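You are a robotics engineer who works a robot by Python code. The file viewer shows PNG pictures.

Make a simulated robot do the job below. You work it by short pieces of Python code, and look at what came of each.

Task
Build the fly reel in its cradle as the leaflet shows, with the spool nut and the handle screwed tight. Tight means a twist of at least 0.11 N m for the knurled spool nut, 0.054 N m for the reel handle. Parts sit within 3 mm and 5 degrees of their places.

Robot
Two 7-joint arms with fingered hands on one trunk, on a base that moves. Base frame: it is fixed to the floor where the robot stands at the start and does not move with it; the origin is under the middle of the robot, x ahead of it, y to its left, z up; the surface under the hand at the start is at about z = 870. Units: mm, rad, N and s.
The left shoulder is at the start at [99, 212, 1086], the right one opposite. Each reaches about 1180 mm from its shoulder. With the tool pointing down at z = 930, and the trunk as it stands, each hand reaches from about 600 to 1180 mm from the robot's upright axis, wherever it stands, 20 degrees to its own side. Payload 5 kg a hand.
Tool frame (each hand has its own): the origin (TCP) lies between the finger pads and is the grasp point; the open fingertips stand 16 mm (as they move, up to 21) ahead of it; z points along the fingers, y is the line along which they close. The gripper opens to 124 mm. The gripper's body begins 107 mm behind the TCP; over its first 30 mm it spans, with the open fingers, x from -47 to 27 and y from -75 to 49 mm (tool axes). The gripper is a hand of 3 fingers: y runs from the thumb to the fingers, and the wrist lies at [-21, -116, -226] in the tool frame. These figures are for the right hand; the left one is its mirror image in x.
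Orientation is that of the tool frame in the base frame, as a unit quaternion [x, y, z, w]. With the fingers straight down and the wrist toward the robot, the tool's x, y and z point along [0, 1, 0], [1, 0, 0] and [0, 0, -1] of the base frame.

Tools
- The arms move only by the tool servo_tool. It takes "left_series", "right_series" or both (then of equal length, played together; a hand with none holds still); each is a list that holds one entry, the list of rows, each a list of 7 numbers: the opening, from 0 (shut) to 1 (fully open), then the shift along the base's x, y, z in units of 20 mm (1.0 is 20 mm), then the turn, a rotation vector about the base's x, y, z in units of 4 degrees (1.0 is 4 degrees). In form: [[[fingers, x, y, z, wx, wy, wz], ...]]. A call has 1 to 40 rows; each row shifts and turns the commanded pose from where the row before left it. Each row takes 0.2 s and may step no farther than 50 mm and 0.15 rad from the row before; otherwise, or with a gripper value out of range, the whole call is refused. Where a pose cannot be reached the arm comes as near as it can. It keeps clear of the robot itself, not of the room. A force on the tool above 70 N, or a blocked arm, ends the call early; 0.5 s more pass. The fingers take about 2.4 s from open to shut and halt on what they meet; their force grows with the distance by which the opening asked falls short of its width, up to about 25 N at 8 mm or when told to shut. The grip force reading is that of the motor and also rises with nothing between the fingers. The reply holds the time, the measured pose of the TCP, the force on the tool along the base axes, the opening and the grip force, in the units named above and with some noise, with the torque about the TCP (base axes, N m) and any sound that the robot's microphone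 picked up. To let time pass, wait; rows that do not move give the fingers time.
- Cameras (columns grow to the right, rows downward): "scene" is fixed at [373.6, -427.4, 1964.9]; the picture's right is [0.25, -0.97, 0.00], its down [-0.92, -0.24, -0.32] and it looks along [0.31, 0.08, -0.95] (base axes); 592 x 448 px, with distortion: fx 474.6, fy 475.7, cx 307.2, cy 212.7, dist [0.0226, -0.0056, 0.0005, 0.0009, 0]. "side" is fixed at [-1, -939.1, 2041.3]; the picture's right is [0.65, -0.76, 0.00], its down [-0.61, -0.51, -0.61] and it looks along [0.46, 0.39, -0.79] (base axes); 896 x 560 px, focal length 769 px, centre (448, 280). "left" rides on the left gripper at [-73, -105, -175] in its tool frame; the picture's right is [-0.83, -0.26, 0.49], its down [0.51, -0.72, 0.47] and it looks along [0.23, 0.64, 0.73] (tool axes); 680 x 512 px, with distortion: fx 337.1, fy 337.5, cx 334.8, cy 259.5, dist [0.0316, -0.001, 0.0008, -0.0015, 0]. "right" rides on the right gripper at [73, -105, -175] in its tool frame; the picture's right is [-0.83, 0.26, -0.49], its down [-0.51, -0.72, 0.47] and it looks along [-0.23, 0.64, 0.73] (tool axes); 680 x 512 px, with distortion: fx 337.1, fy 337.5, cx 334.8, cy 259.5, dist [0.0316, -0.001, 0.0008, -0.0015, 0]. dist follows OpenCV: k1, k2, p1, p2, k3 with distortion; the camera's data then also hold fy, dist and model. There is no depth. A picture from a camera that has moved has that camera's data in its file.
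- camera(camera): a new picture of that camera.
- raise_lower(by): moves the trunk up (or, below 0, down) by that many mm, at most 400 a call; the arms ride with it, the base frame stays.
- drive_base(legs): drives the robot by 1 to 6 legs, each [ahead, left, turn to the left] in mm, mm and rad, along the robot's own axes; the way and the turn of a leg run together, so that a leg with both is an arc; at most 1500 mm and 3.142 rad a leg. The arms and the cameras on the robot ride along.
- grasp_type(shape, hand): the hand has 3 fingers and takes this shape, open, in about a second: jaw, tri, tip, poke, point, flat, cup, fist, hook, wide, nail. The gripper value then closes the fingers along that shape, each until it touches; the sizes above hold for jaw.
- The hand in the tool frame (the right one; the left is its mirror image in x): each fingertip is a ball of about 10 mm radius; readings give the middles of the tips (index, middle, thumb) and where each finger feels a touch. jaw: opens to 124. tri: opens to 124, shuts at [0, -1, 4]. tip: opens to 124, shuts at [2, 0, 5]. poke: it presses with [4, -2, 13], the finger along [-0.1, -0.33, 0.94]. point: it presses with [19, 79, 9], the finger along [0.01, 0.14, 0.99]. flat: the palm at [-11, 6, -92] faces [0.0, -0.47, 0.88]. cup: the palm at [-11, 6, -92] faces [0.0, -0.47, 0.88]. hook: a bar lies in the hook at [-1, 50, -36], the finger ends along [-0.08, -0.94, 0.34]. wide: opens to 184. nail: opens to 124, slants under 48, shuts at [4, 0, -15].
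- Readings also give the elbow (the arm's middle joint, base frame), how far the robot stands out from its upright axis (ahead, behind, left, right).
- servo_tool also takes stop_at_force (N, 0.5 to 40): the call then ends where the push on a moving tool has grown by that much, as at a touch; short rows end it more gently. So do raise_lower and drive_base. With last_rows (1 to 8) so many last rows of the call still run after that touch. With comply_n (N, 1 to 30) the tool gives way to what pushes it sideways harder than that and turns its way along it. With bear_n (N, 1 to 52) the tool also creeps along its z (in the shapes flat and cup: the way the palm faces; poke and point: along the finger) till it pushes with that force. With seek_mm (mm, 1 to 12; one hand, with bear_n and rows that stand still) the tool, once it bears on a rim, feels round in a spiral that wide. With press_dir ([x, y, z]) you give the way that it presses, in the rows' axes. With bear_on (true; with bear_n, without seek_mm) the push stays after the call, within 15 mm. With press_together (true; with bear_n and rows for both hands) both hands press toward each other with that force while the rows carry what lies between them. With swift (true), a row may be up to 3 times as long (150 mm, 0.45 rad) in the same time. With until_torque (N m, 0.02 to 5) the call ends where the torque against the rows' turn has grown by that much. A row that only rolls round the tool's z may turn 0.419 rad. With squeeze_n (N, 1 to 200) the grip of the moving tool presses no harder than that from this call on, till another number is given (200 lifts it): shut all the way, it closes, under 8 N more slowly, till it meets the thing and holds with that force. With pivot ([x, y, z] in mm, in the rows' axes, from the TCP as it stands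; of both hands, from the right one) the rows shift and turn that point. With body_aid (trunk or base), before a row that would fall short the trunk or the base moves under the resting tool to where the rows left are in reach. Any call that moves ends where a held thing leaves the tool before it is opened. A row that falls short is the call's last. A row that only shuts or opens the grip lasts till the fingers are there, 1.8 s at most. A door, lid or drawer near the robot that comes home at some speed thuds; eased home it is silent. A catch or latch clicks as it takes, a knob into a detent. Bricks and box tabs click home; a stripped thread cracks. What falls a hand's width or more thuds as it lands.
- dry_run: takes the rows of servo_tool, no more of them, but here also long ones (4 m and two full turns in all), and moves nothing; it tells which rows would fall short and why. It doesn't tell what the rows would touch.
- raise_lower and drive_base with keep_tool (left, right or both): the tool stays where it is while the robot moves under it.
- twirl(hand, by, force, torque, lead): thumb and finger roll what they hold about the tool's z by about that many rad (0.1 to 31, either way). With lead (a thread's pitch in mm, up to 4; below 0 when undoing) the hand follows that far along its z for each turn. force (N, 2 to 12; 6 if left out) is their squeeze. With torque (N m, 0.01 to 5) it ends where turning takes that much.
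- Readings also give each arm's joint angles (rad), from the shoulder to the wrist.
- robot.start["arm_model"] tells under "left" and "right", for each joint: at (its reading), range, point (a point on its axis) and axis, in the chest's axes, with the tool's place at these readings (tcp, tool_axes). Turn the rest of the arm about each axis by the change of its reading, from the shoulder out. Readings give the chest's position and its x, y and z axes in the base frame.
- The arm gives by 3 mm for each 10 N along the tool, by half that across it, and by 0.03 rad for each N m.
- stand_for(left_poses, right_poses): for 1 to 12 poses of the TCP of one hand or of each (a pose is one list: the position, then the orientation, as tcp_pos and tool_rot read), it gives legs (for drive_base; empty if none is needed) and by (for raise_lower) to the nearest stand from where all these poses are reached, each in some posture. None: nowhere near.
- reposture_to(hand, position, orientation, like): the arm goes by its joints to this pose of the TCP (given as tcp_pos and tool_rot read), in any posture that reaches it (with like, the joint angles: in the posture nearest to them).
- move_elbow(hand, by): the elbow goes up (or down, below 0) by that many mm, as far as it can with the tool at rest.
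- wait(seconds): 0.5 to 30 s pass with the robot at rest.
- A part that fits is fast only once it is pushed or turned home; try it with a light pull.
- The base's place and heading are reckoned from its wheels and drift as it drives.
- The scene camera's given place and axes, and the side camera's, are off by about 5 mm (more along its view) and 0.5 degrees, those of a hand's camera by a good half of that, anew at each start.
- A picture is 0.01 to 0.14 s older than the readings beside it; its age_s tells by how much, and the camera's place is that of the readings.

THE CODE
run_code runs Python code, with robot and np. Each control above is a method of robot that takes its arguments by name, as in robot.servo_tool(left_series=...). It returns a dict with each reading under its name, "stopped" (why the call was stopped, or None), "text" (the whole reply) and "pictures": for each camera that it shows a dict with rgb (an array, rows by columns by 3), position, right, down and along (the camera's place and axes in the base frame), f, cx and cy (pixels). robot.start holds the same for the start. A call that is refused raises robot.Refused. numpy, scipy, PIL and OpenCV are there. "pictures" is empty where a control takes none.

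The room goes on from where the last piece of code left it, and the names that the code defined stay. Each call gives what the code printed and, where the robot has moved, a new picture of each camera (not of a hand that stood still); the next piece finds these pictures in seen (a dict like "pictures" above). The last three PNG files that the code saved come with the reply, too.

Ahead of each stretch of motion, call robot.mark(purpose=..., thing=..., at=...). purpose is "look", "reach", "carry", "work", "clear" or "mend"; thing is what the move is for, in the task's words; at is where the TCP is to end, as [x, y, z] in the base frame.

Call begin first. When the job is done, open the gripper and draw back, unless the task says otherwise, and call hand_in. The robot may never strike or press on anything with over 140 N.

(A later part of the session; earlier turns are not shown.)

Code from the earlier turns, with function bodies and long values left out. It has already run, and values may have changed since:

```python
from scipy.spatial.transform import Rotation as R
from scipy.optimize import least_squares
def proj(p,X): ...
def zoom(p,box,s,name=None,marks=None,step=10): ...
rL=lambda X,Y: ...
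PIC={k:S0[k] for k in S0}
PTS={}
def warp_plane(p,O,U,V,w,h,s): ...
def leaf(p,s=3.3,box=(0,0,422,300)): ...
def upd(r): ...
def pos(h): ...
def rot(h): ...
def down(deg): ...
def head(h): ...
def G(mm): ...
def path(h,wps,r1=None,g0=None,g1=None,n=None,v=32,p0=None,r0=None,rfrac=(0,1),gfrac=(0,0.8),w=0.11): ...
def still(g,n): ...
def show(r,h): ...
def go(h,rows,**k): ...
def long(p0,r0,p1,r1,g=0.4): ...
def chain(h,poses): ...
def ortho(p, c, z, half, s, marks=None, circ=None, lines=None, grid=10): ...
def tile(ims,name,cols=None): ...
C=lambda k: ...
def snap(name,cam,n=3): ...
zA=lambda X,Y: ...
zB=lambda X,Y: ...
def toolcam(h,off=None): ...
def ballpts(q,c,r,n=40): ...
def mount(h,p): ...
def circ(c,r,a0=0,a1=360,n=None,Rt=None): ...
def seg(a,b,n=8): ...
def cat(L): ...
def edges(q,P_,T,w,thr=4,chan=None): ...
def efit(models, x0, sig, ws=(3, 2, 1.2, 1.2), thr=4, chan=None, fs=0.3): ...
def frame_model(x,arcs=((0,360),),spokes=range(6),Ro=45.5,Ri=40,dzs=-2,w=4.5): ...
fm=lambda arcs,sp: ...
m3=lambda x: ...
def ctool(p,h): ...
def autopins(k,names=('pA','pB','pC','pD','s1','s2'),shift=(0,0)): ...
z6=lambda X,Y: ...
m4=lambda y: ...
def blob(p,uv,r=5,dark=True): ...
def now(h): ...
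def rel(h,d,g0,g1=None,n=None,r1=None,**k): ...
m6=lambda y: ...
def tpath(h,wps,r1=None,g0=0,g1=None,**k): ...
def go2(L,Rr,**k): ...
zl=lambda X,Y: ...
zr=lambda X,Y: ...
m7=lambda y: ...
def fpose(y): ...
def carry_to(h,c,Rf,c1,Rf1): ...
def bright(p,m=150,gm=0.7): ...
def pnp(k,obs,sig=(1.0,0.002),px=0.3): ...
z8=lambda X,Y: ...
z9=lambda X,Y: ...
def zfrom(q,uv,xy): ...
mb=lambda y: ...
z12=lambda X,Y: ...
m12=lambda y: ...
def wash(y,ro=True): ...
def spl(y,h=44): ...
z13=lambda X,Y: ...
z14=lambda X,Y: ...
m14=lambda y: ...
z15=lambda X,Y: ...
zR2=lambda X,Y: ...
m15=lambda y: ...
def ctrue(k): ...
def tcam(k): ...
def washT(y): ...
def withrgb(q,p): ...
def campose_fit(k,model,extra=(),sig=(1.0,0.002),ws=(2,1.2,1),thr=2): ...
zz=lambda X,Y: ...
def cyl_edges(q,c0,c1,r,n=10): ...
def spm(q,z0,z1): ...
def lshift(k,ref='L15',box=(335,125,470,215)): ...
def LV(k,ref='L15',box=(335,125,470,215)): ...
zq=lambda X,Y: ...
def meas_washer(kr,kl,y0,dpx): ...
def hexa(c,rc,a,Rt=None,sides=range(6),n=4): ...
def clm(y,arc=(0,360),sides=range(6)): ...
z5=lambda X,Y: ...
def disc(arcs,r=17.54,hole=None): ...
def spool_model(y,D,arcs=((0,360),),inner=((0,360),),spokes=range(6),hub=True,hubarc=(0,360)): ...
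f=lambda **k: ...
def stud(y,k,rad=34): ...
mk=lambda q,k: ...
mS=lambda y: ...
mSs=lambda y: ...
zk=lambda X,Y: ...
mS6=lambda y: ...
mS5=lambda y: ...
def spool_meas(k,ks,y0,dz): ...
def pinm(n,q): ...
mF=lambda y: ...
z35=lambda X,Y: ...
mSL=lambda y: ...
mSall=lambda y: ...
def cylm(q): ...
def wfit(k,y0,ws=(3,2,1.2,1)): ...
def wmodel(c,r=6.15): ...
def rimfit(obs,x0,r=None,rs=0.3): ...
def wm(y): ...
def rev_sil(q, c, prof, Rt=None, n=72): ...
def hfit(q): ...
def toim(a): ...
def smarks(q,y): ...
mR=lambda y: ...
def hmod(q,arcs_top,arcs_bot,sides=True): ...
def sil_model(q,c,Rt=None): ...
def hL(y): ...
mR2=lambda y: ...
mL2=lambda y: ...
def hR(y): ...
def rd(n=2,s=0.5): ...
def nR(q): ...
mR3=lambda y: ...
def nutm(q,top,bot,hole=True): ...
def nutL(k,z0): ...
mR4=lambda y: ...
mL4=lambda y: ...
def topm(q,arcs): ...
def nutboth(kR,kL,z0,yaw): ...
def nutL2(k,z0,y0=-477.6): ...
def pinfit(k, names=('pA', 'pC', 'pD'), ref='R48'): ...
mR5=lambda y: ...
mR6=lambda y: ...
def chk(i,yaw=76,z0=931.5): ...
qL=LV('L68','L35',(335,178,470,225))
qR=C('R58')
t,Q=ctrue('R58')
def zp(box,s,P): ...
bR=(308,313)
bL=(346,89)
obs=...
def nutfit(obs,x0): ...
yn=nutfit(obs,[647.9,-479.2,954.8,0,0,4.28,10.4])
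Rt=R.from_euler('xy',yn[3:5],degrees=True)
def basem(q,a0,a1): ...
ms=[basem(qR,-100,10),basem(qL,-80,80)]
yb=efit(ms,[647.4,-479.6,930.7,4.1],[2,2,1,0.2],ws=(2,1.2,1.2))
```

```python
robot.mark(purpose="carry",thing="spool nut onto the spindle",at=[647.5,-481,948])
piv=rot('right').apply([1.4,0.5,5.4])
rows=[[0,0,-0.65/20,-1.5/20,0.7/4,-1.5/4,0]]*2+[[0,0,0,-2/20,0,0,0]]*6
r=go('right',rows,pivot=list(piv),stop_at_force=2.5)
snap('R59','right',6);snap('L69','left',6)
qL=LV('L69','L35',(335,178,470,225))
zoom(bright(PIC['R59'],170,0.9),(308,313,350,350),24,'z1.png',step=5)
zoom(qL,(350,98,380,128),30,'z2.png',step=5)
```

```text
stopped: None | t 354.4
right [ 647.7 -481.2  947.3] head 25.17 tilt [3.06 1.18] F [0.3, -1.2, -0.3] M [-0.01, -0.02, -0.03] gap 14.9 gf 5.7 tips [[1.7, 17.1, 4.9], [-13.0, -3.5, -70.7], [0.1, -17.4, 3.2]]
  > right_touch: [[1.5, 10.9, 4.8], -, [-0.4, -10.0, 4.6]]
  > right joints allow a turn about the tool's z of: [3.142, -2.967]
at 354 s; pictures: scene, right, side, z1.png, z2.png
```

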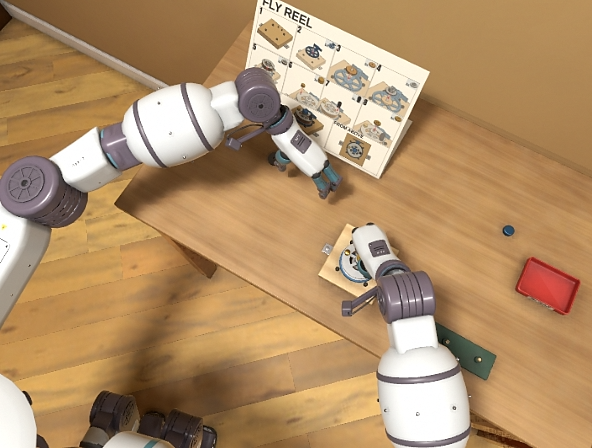

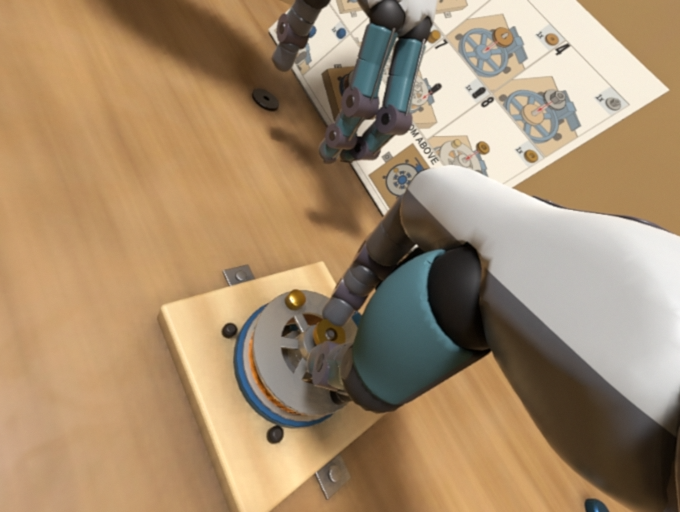

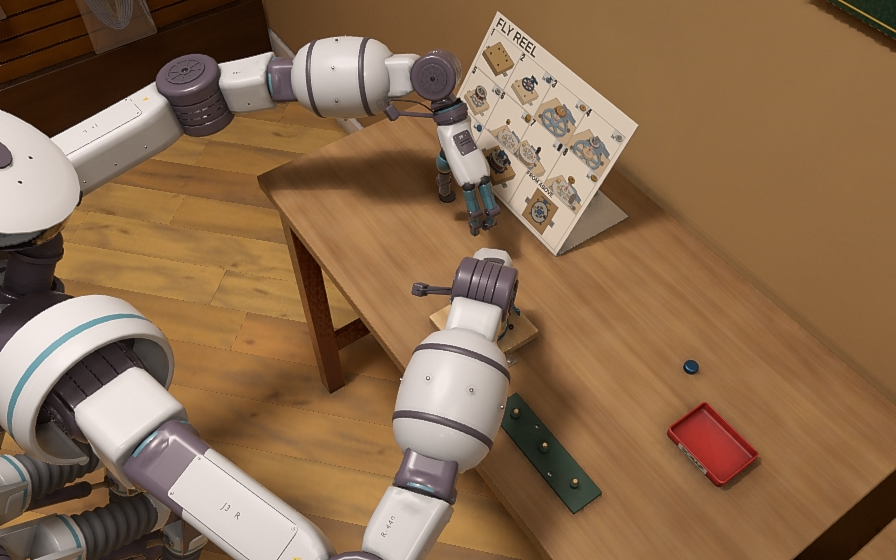

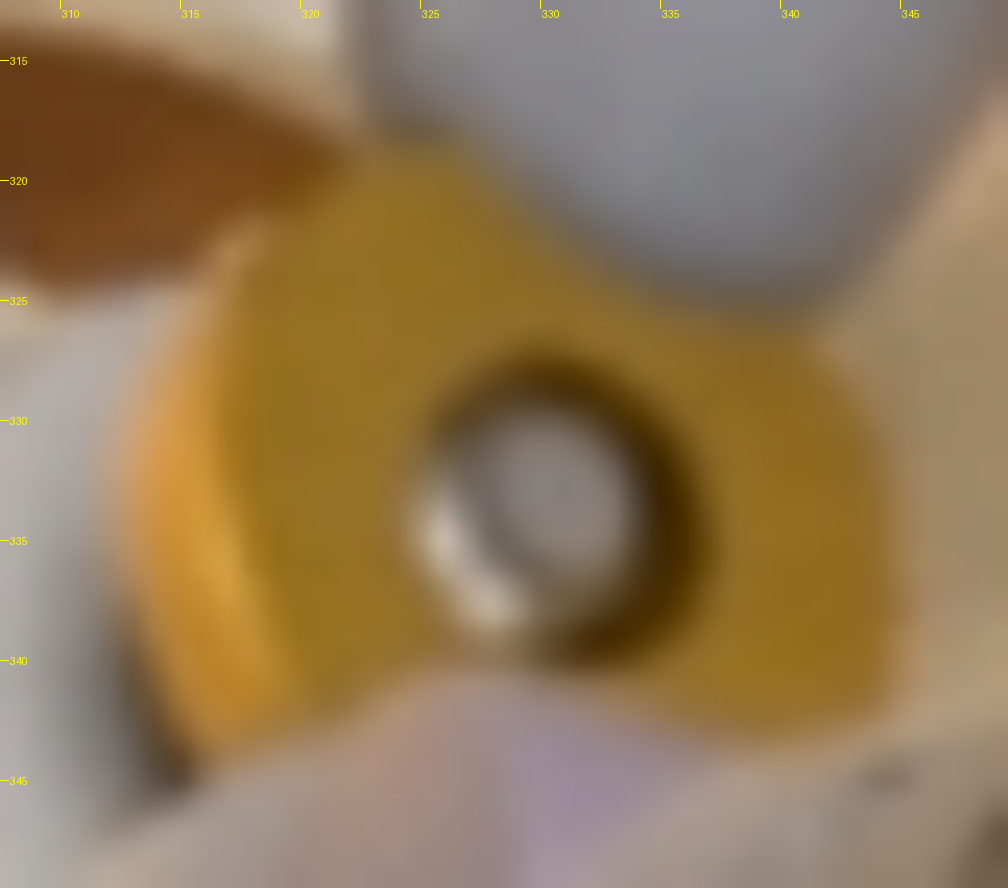

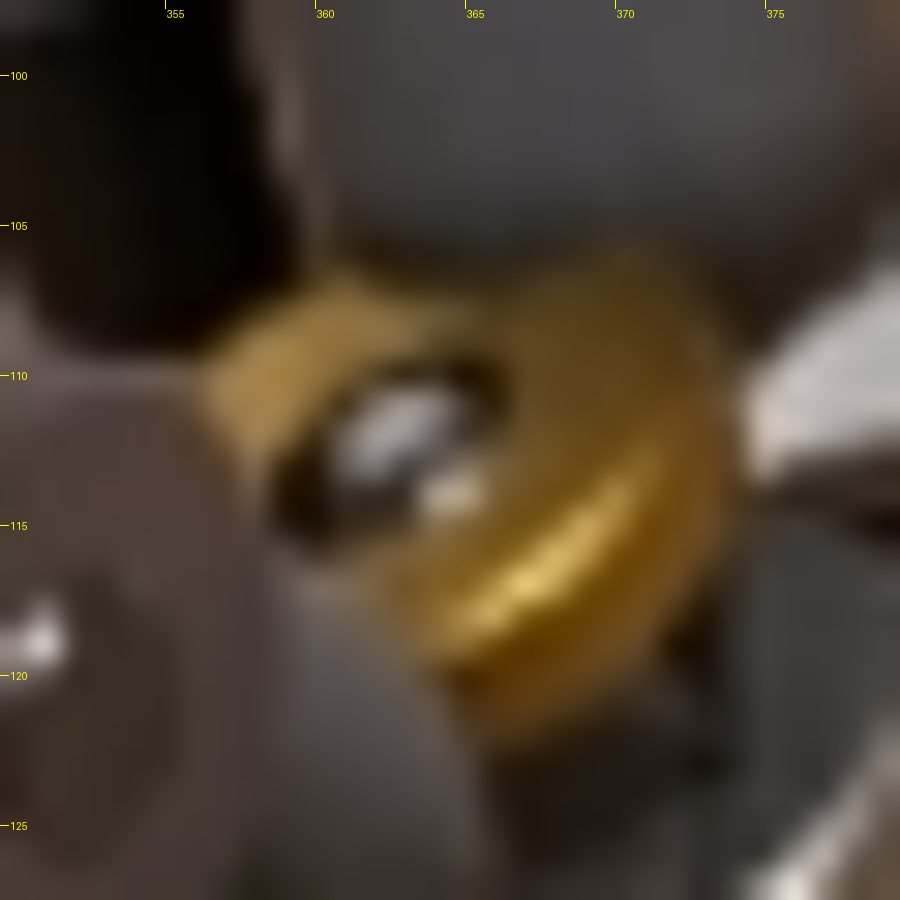

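```python
d=rot('right').apply([0.4,0.3,0])
rows=[[0,d[0]/20,d[1]/20,-0.5/20,0,0,0]]+[[0,0,0,-0.5/20,0,0,0]]*13+still(0,3)
r=go('right',rows,stop_at_force=1.5)
F,M,x=rd(1); print(F,M)
snap('R60','right',6);snap('L70','left',6)
qL=LV('L70','L35',(335,178,470,225))
def holez(k,z0,xy=(647.25,-480.2)):
    q=LV(k,'L35',(335,178,470,225)); return q,[proj(q,circ([xy[0],xy[1],z+5],4.4,n=16)[0]) for z in z0]
q,P=holez('L70',[934.4])
zoom(bright(PIC['R60'],170,0.9),(308,313,350,350),24,'z1.png',step=5)
zoom(qL,(350,103,385,138),26,'z2.png',step=5,marks=list(P[0]))
```

```text
stopped: None | t 357.9
right [ 647.1 -481.5  941.6] head 25.17 tilt [3.06 1.18] F [-0.7, -0.3, 0.6] M [-0.03, -0.04, 0.01] gap 14.9 gf 5.9 tips [[1.7, 17.1, 4.9], [-13.0, -3.5, -70.7], [0.1, -17.4, 3.2]]
  > left_mean force: [0.44, -0.05, 0.37]
  > right_mean force: [-0.49, -0.1, 0.73]
  > right_touch: [[1.8, 11.3, 5.1], -, [0.1, -9.6, 4.4]]
  > right joints allow a turn about the tool's z of: [3.142, -2.967]
[-0.35  0.27  1.12] [-0.03  0.03  0.01]
at 358 s; pictures: scene, right, side, z1.png, z2.png
```

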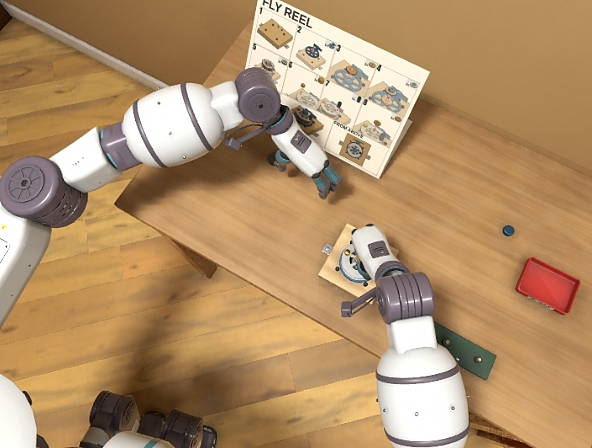

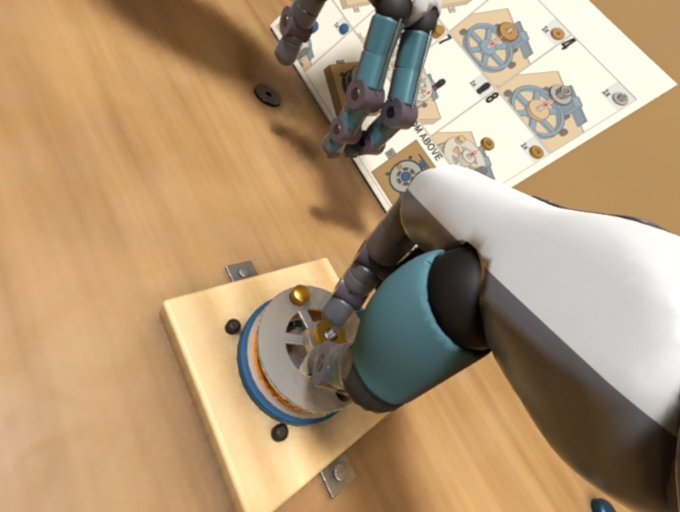

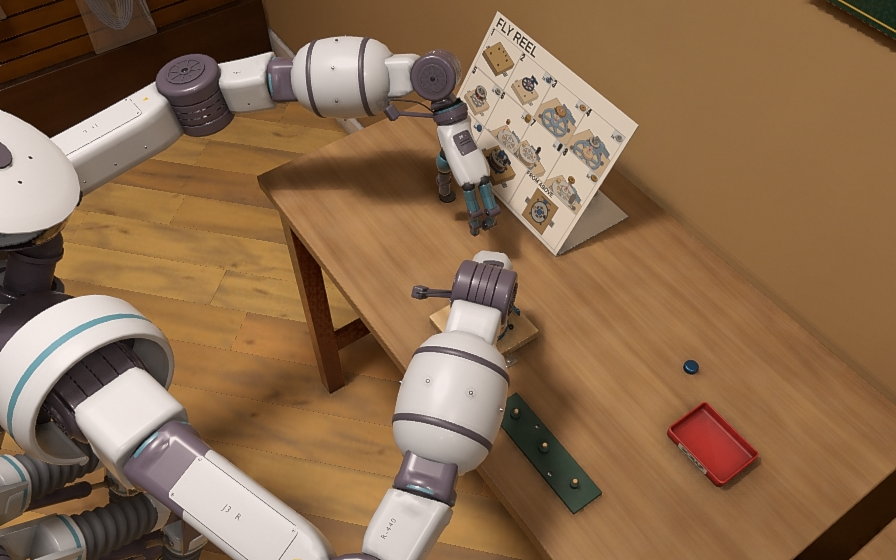

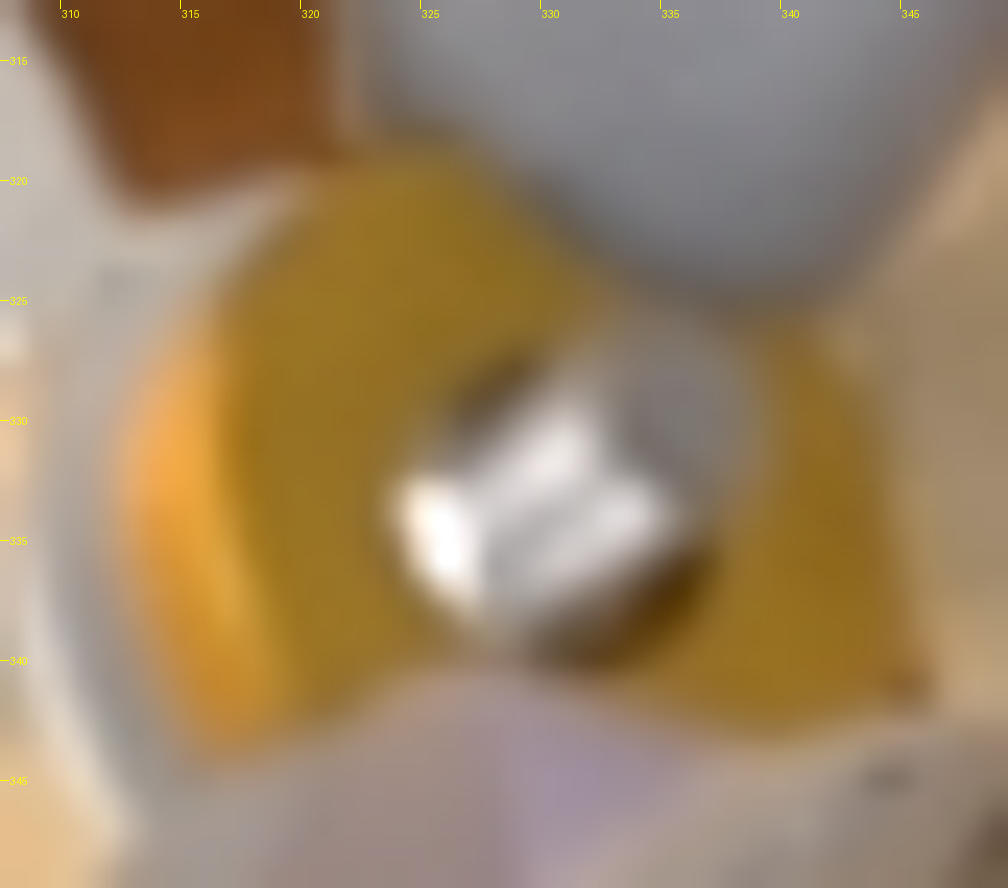

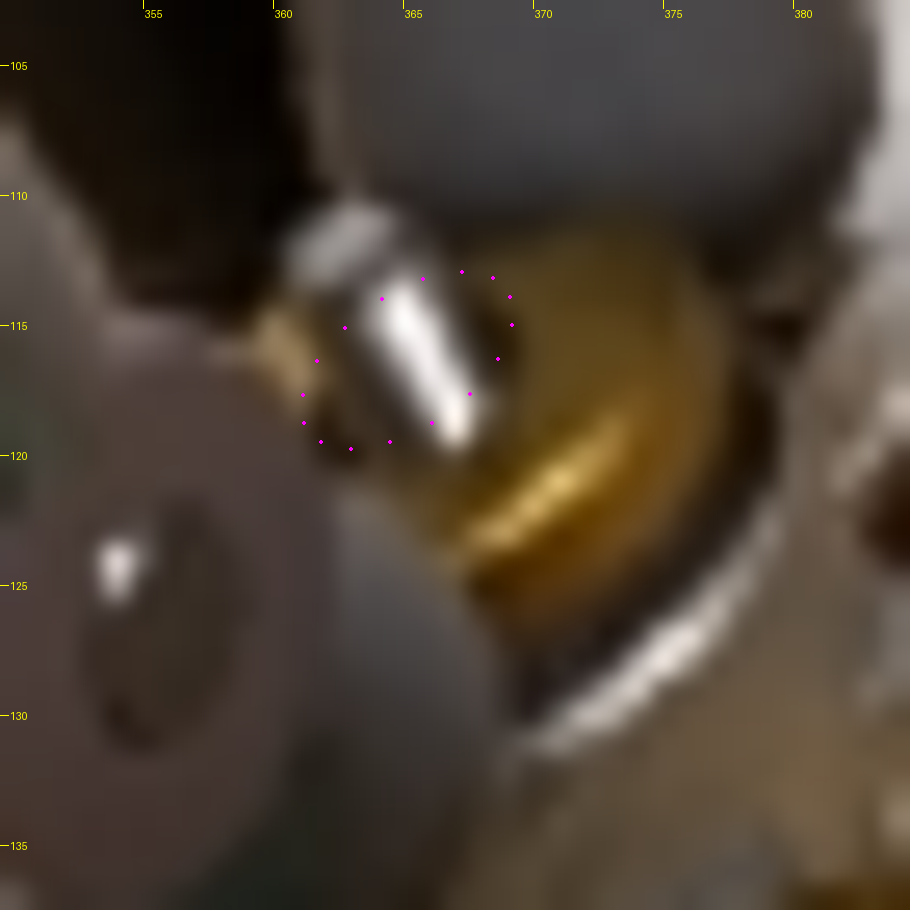

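```python
robot.mark(purpose="work",thing="screw the spool nut tight",at=[647,-481,941])
piv=rot('right').apply([1.4,0.5,5.4])
rows=[[0,0,0,-0.03/20,0,0,-a/4] for a in (3,5,6,7,7,7,7,7,7,7,7,7,6,5,3)]+still(0,3)
r=go('right',rows,pivot=list(piv),until_torque=0.15)
F,M,x=rd(1); print(F,M)
snap('R61','right',6);snap('L71','left',6)
q,P=holez('L71',[933.0])
zoom(bright(PIC['R61'],170,0.9),(240,260,400,400),6,'z1.png')
zoom(bright(q,200,0.8),(345,98,390,143),20,'z2.png',step=5,marks=list(P[0]))
```

```text
stopped: None | t 362.1
right [ 644.4 -479.6  941.7] head -65.84 tilt [ 1.19 -3.38] F [-0.3, -0.3, -0.3] M [0.02, -0.02, 0.0] gap 14.1 gf 6.1 tips [[2.3, 15.7, 5.5], [-13.0, -3.5, -70.7], [0.9, -19.0, 3.8]]
  > left_mean force: [-0.05, -0.32, 0.03]
  > right_mean force: [-0.27, 0.18, 0.09]
  > right_touch: [[1.7, 10.1, 5.7], -, [0.7, -10.1, 4.1]]
  > right joints allow a turn about the tool's z of: [1.396, -4.712]
[-0.47  0.46  0.39] [ 0.02 -0.02 -0.02]
at 363 s; pictures: scene, right, side, z1.png, z2.png
```

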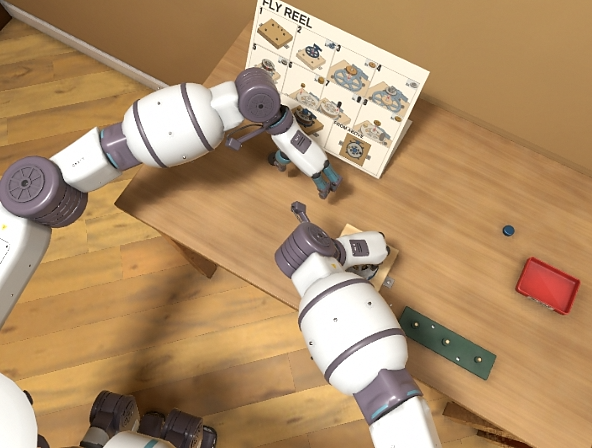

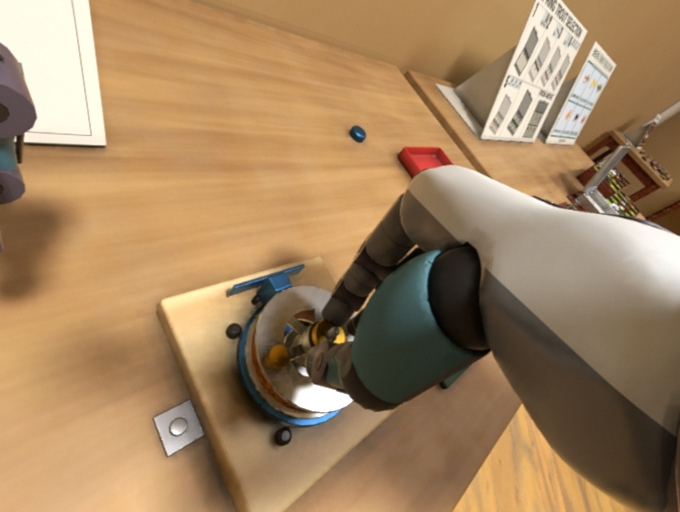

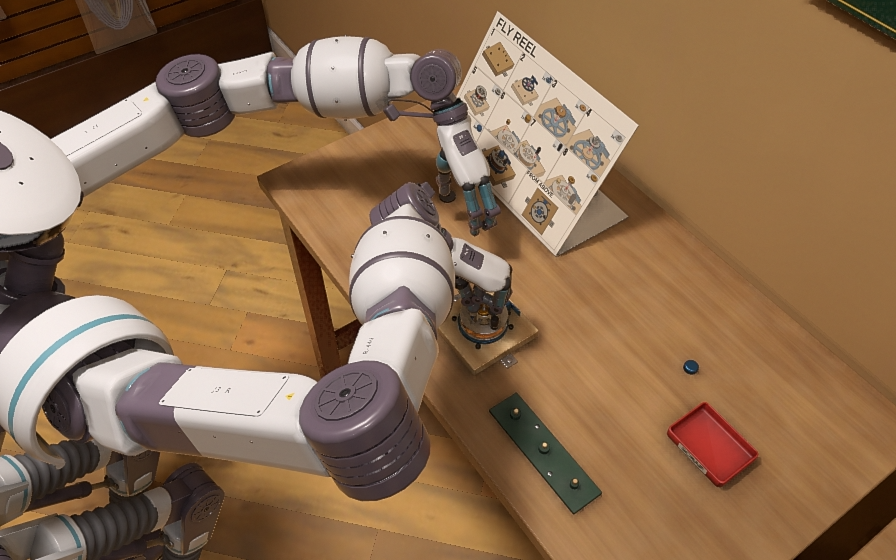

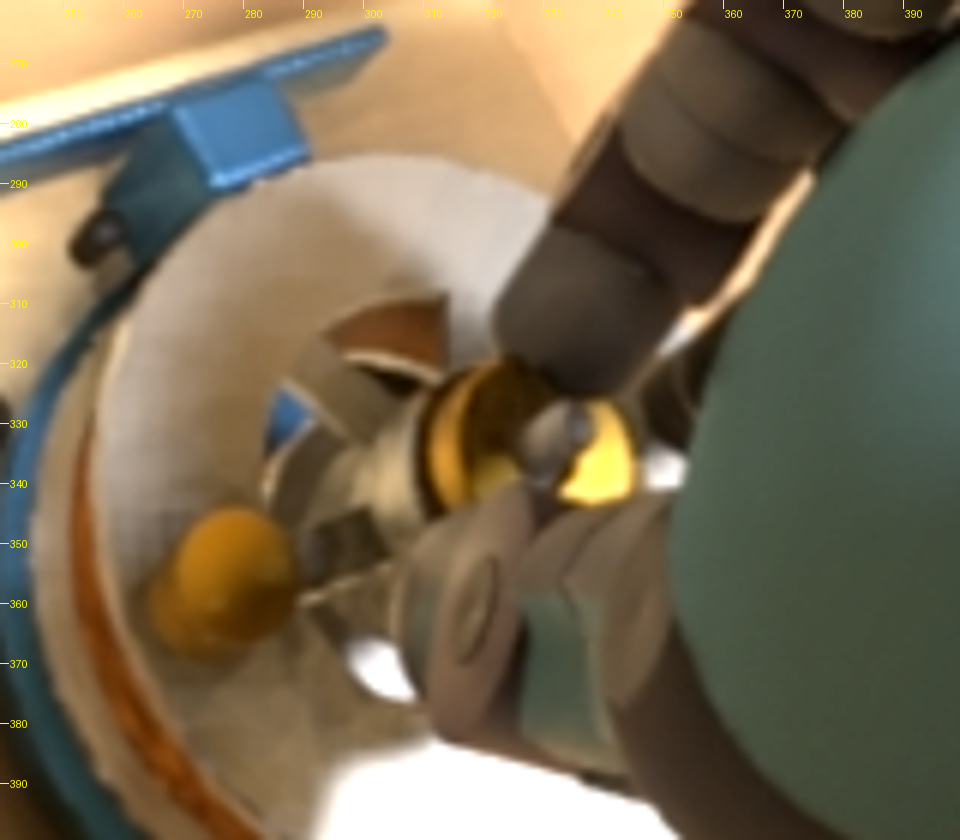

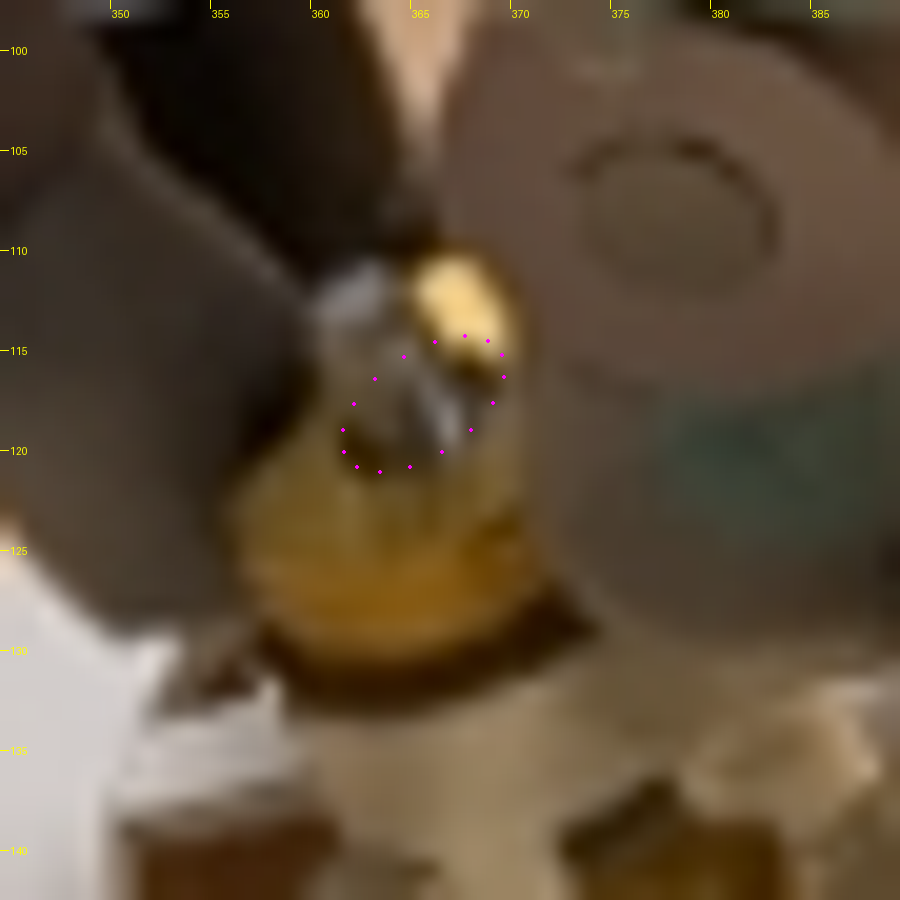

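```python
r=go('right',[[0,0,0,0.5/20,0,0,0]]*4+still(0,6))
snap('R62','right',6);snap('L72','left',6)
q,P=holez('L72',[933.0])
zoom(bright(q,200,0.8),(345,98,390,143),20,'z2.png',step=5,marks=list(P[0]))
tile([zoom(bright(PIC[k],200,0.75),(315,90,435,200),7) for k in ('L71','L72')],'z1.png',2)
```

```text
stopped: None | t 364.7
right [ 645.8 -479.3  942.7] head -65.84 tilt [ 1.08 -3.4 ] F [0.8, -0.1, 0.2] M [-0.01, -0.01, -0.02] gap 14.2 gf 5.9 tips [[2.3, 15.6, 4.3], [-13.0, -3.5, -70.7], [-0.4, -17.4, 4.1]]
  > left_mean force: [0.19, -0.04, 0.12]
  > right_mean force: [0.09, -0.19, 0.23]
  > right_touch: [[2.3, 10.0, 5.4], -, [1.1, -10.2, 4.4]]
  > right joints allow a turn about the tool's z of: [1.396, -4.712]
at 365 s; pictures: scene, side, z2.png, z1.png
```

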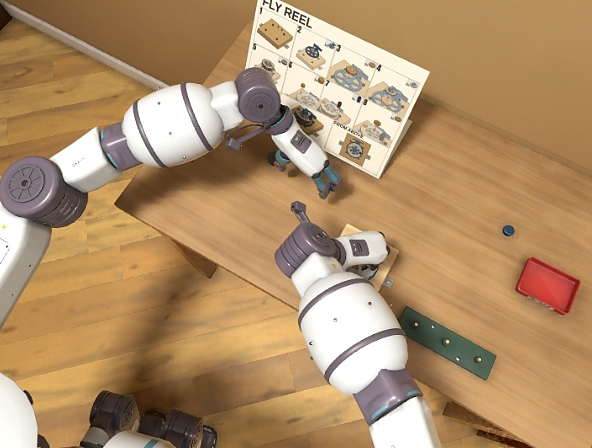

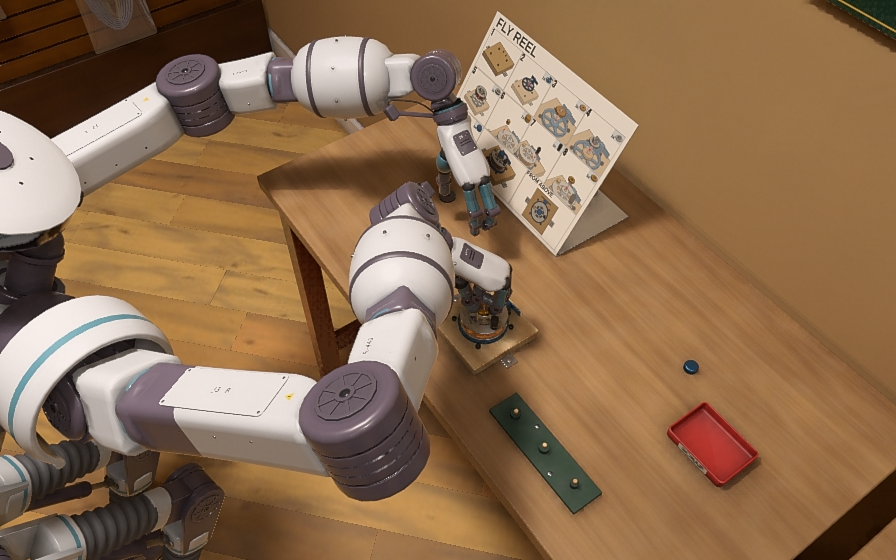

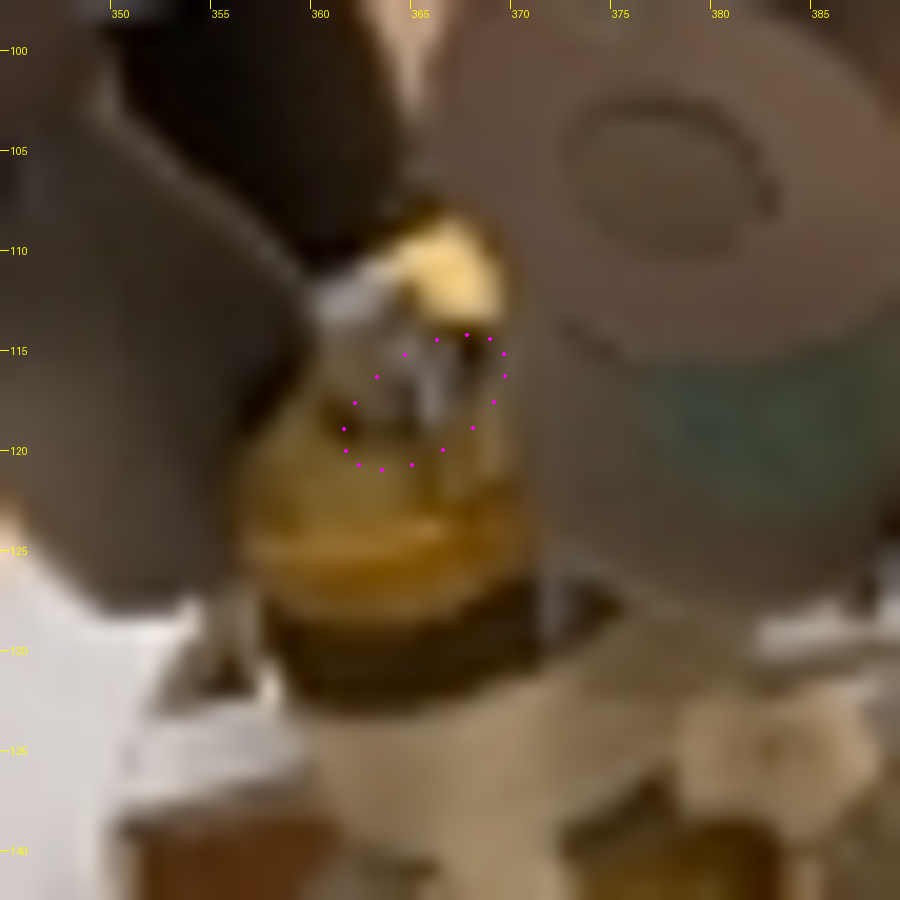

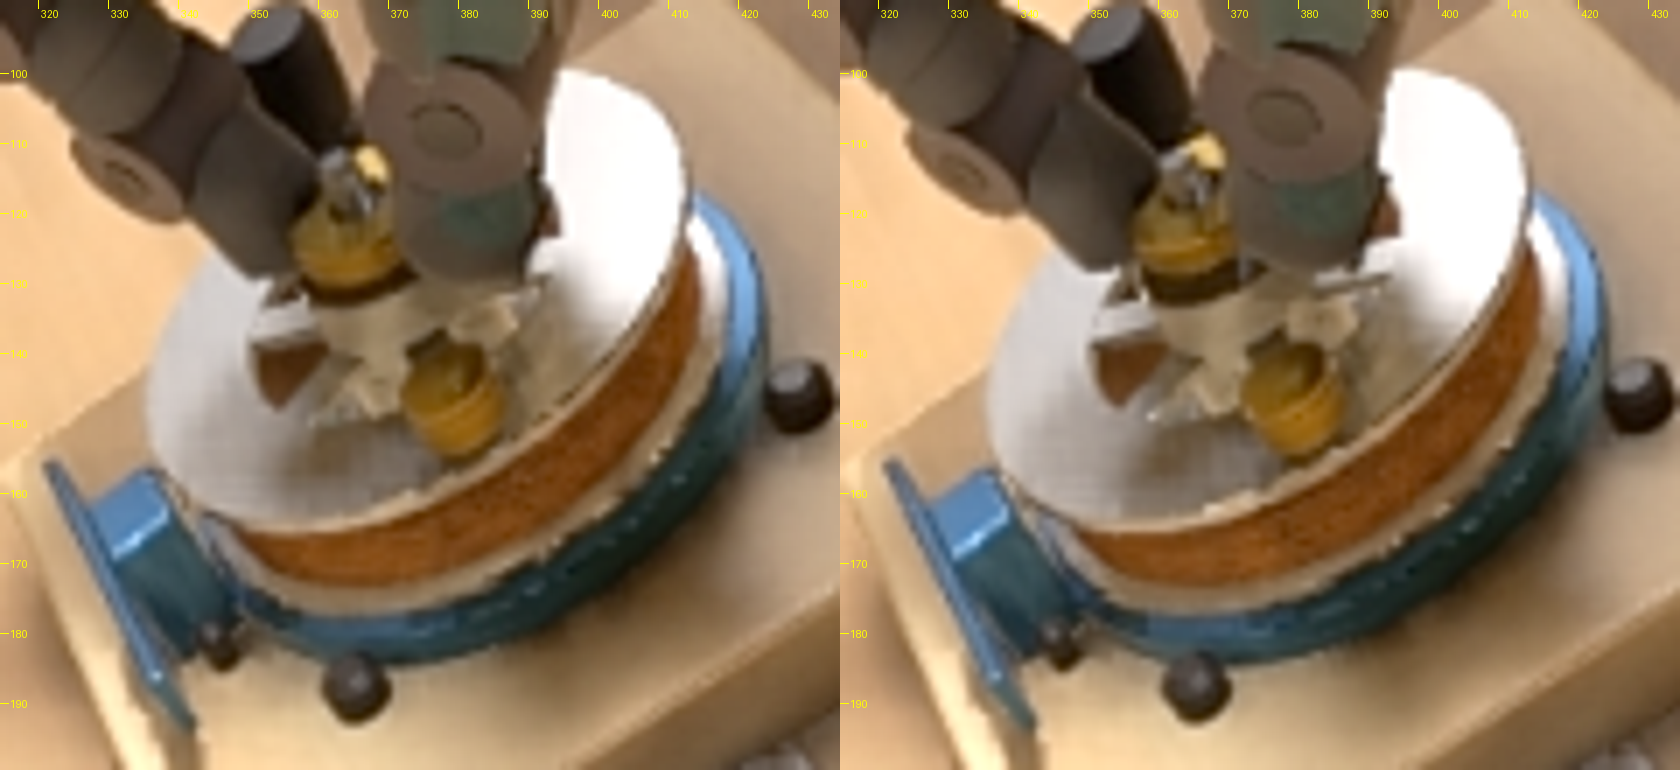

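```python
q=LV('L28'); c=[647.4,-478.65]
mk=[]
for z,r in ((901,16),(907,8),(898,16)):
    mk.append(proj(q,circ([c[0],c[1],z],r,n=24)[0]))
ax=proj(q,[[c[0],c[1],z] for z in range(890,950,5)])
zoom(q,(365,80,425,145),15,'z1.png',marks=list(np.vstack(mk))+list(ax))
q2=C('L15')
zoom(q2,(365,80,425,145),15,'z2.png',marks=list(proj(q2,[[c[0],c[1],z] for z in range(890,950,5)])))
toim(leaf(C('L15'),s=14,box=(215,155,285,210))).save('z3.png')
```

```text
at 365 s; pictures: z1.png, z2.png, z3.png
```

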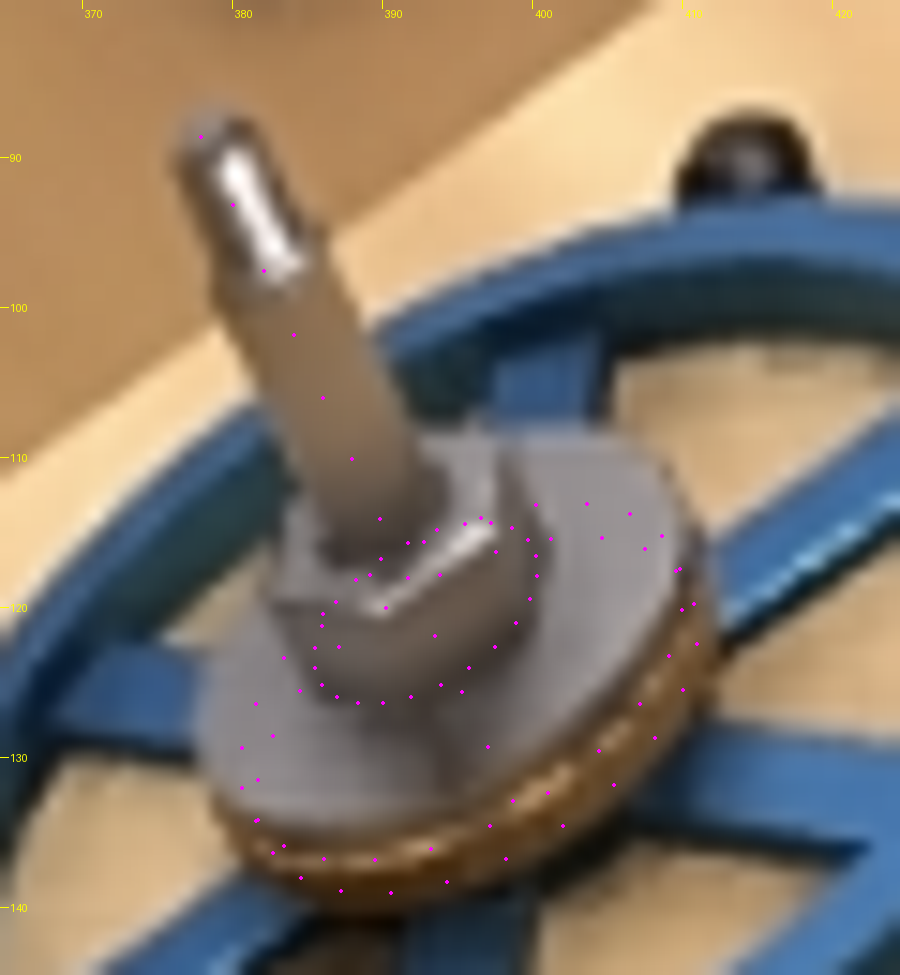

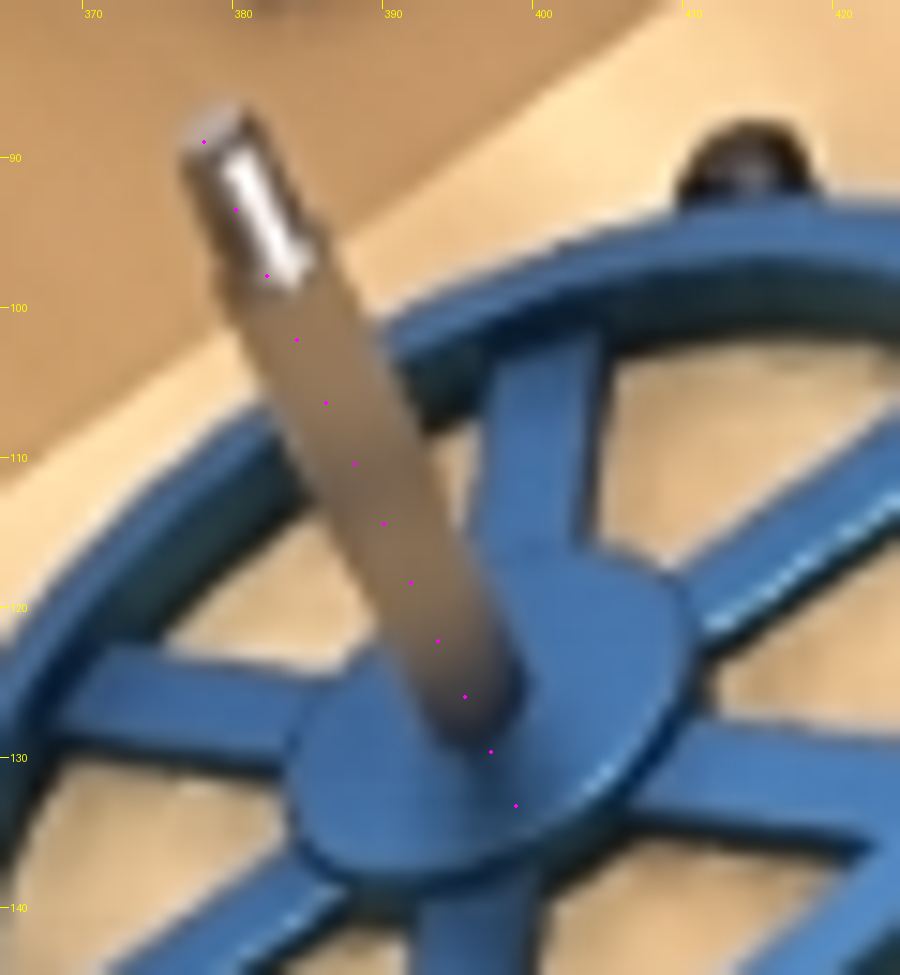

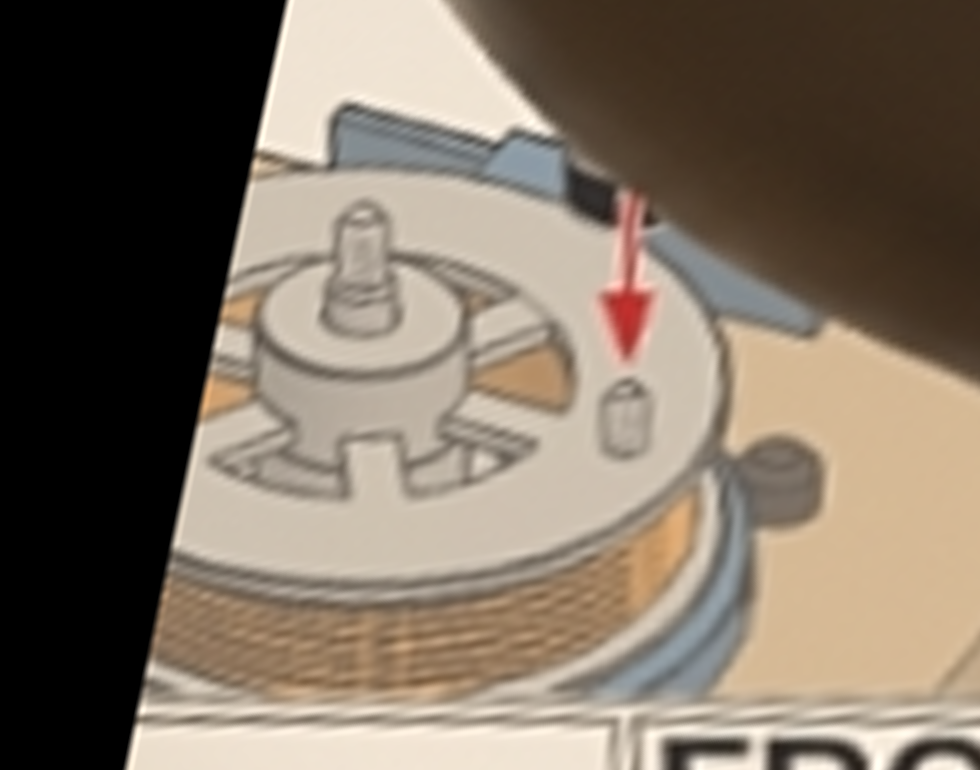

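```python
O=PTS['LTL'];U=PTS['LTR']-O;U/=np.linalg.norm(U);V=PTS['LBL']-O;V/=np.linalg.norm(V)
X9=O+55*U+250*V
L_=[]
for k in PIC:
    if k[0] in 'LR' and k[1:].isdigit():
        q=C(k); u=proj(q,X9)[0]; d=np.linalg.norm(q['position']-X9)
        if 0<u[0]<680 and 0<u[1]<512 and (X9-q['position'])@q['along']>0.3*d: L_.append((round(d),k,u.round()))
L_.sort(key=lambda x:x[0]); print(L_[:40])
ks=[k for d,k,u in L_[:12]]
tile([toim(leaf(C(k),s=3.6,box=(5,200,115,298))) for k in ks],'z1.png',4)
tile([toim(leaf(q,s=6,box=(5,200,215,298))) for q in (C('side'),C('scene'))],'z2.png',1)
```

```text
[(449, 'L5', array([ 51., 344.])), (449, 'L6', array([ 52., 345.])), (459, 'L2', array([ 54., 333.])), (459, 'L3', array([ 54., 333.])), (463, 'L4', array([ 80., 347.])), (486, 'L1', array([114., 348.])), (613, 'R58', array([313.,  23.])), (613, 'R60', array([310.,  26.])), (615, 'R59', array([308.,  30.])), (618, 'R50', array([369.,  42.])), (633, 'R51', array([429.,  91.])), (637, 'L11', array([ 43., 332.])), (638, 'L9', array([ 41., 333.])), (638, 'L10', array([ 43., 331.])), (641, 'L8', array([ 50., 337.])), (641, 'L12', array([ 53., 367.])), (645, 'L7', array([ 55., 323.]))]
at 365 s; pictures: z1.png, z2.png
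```

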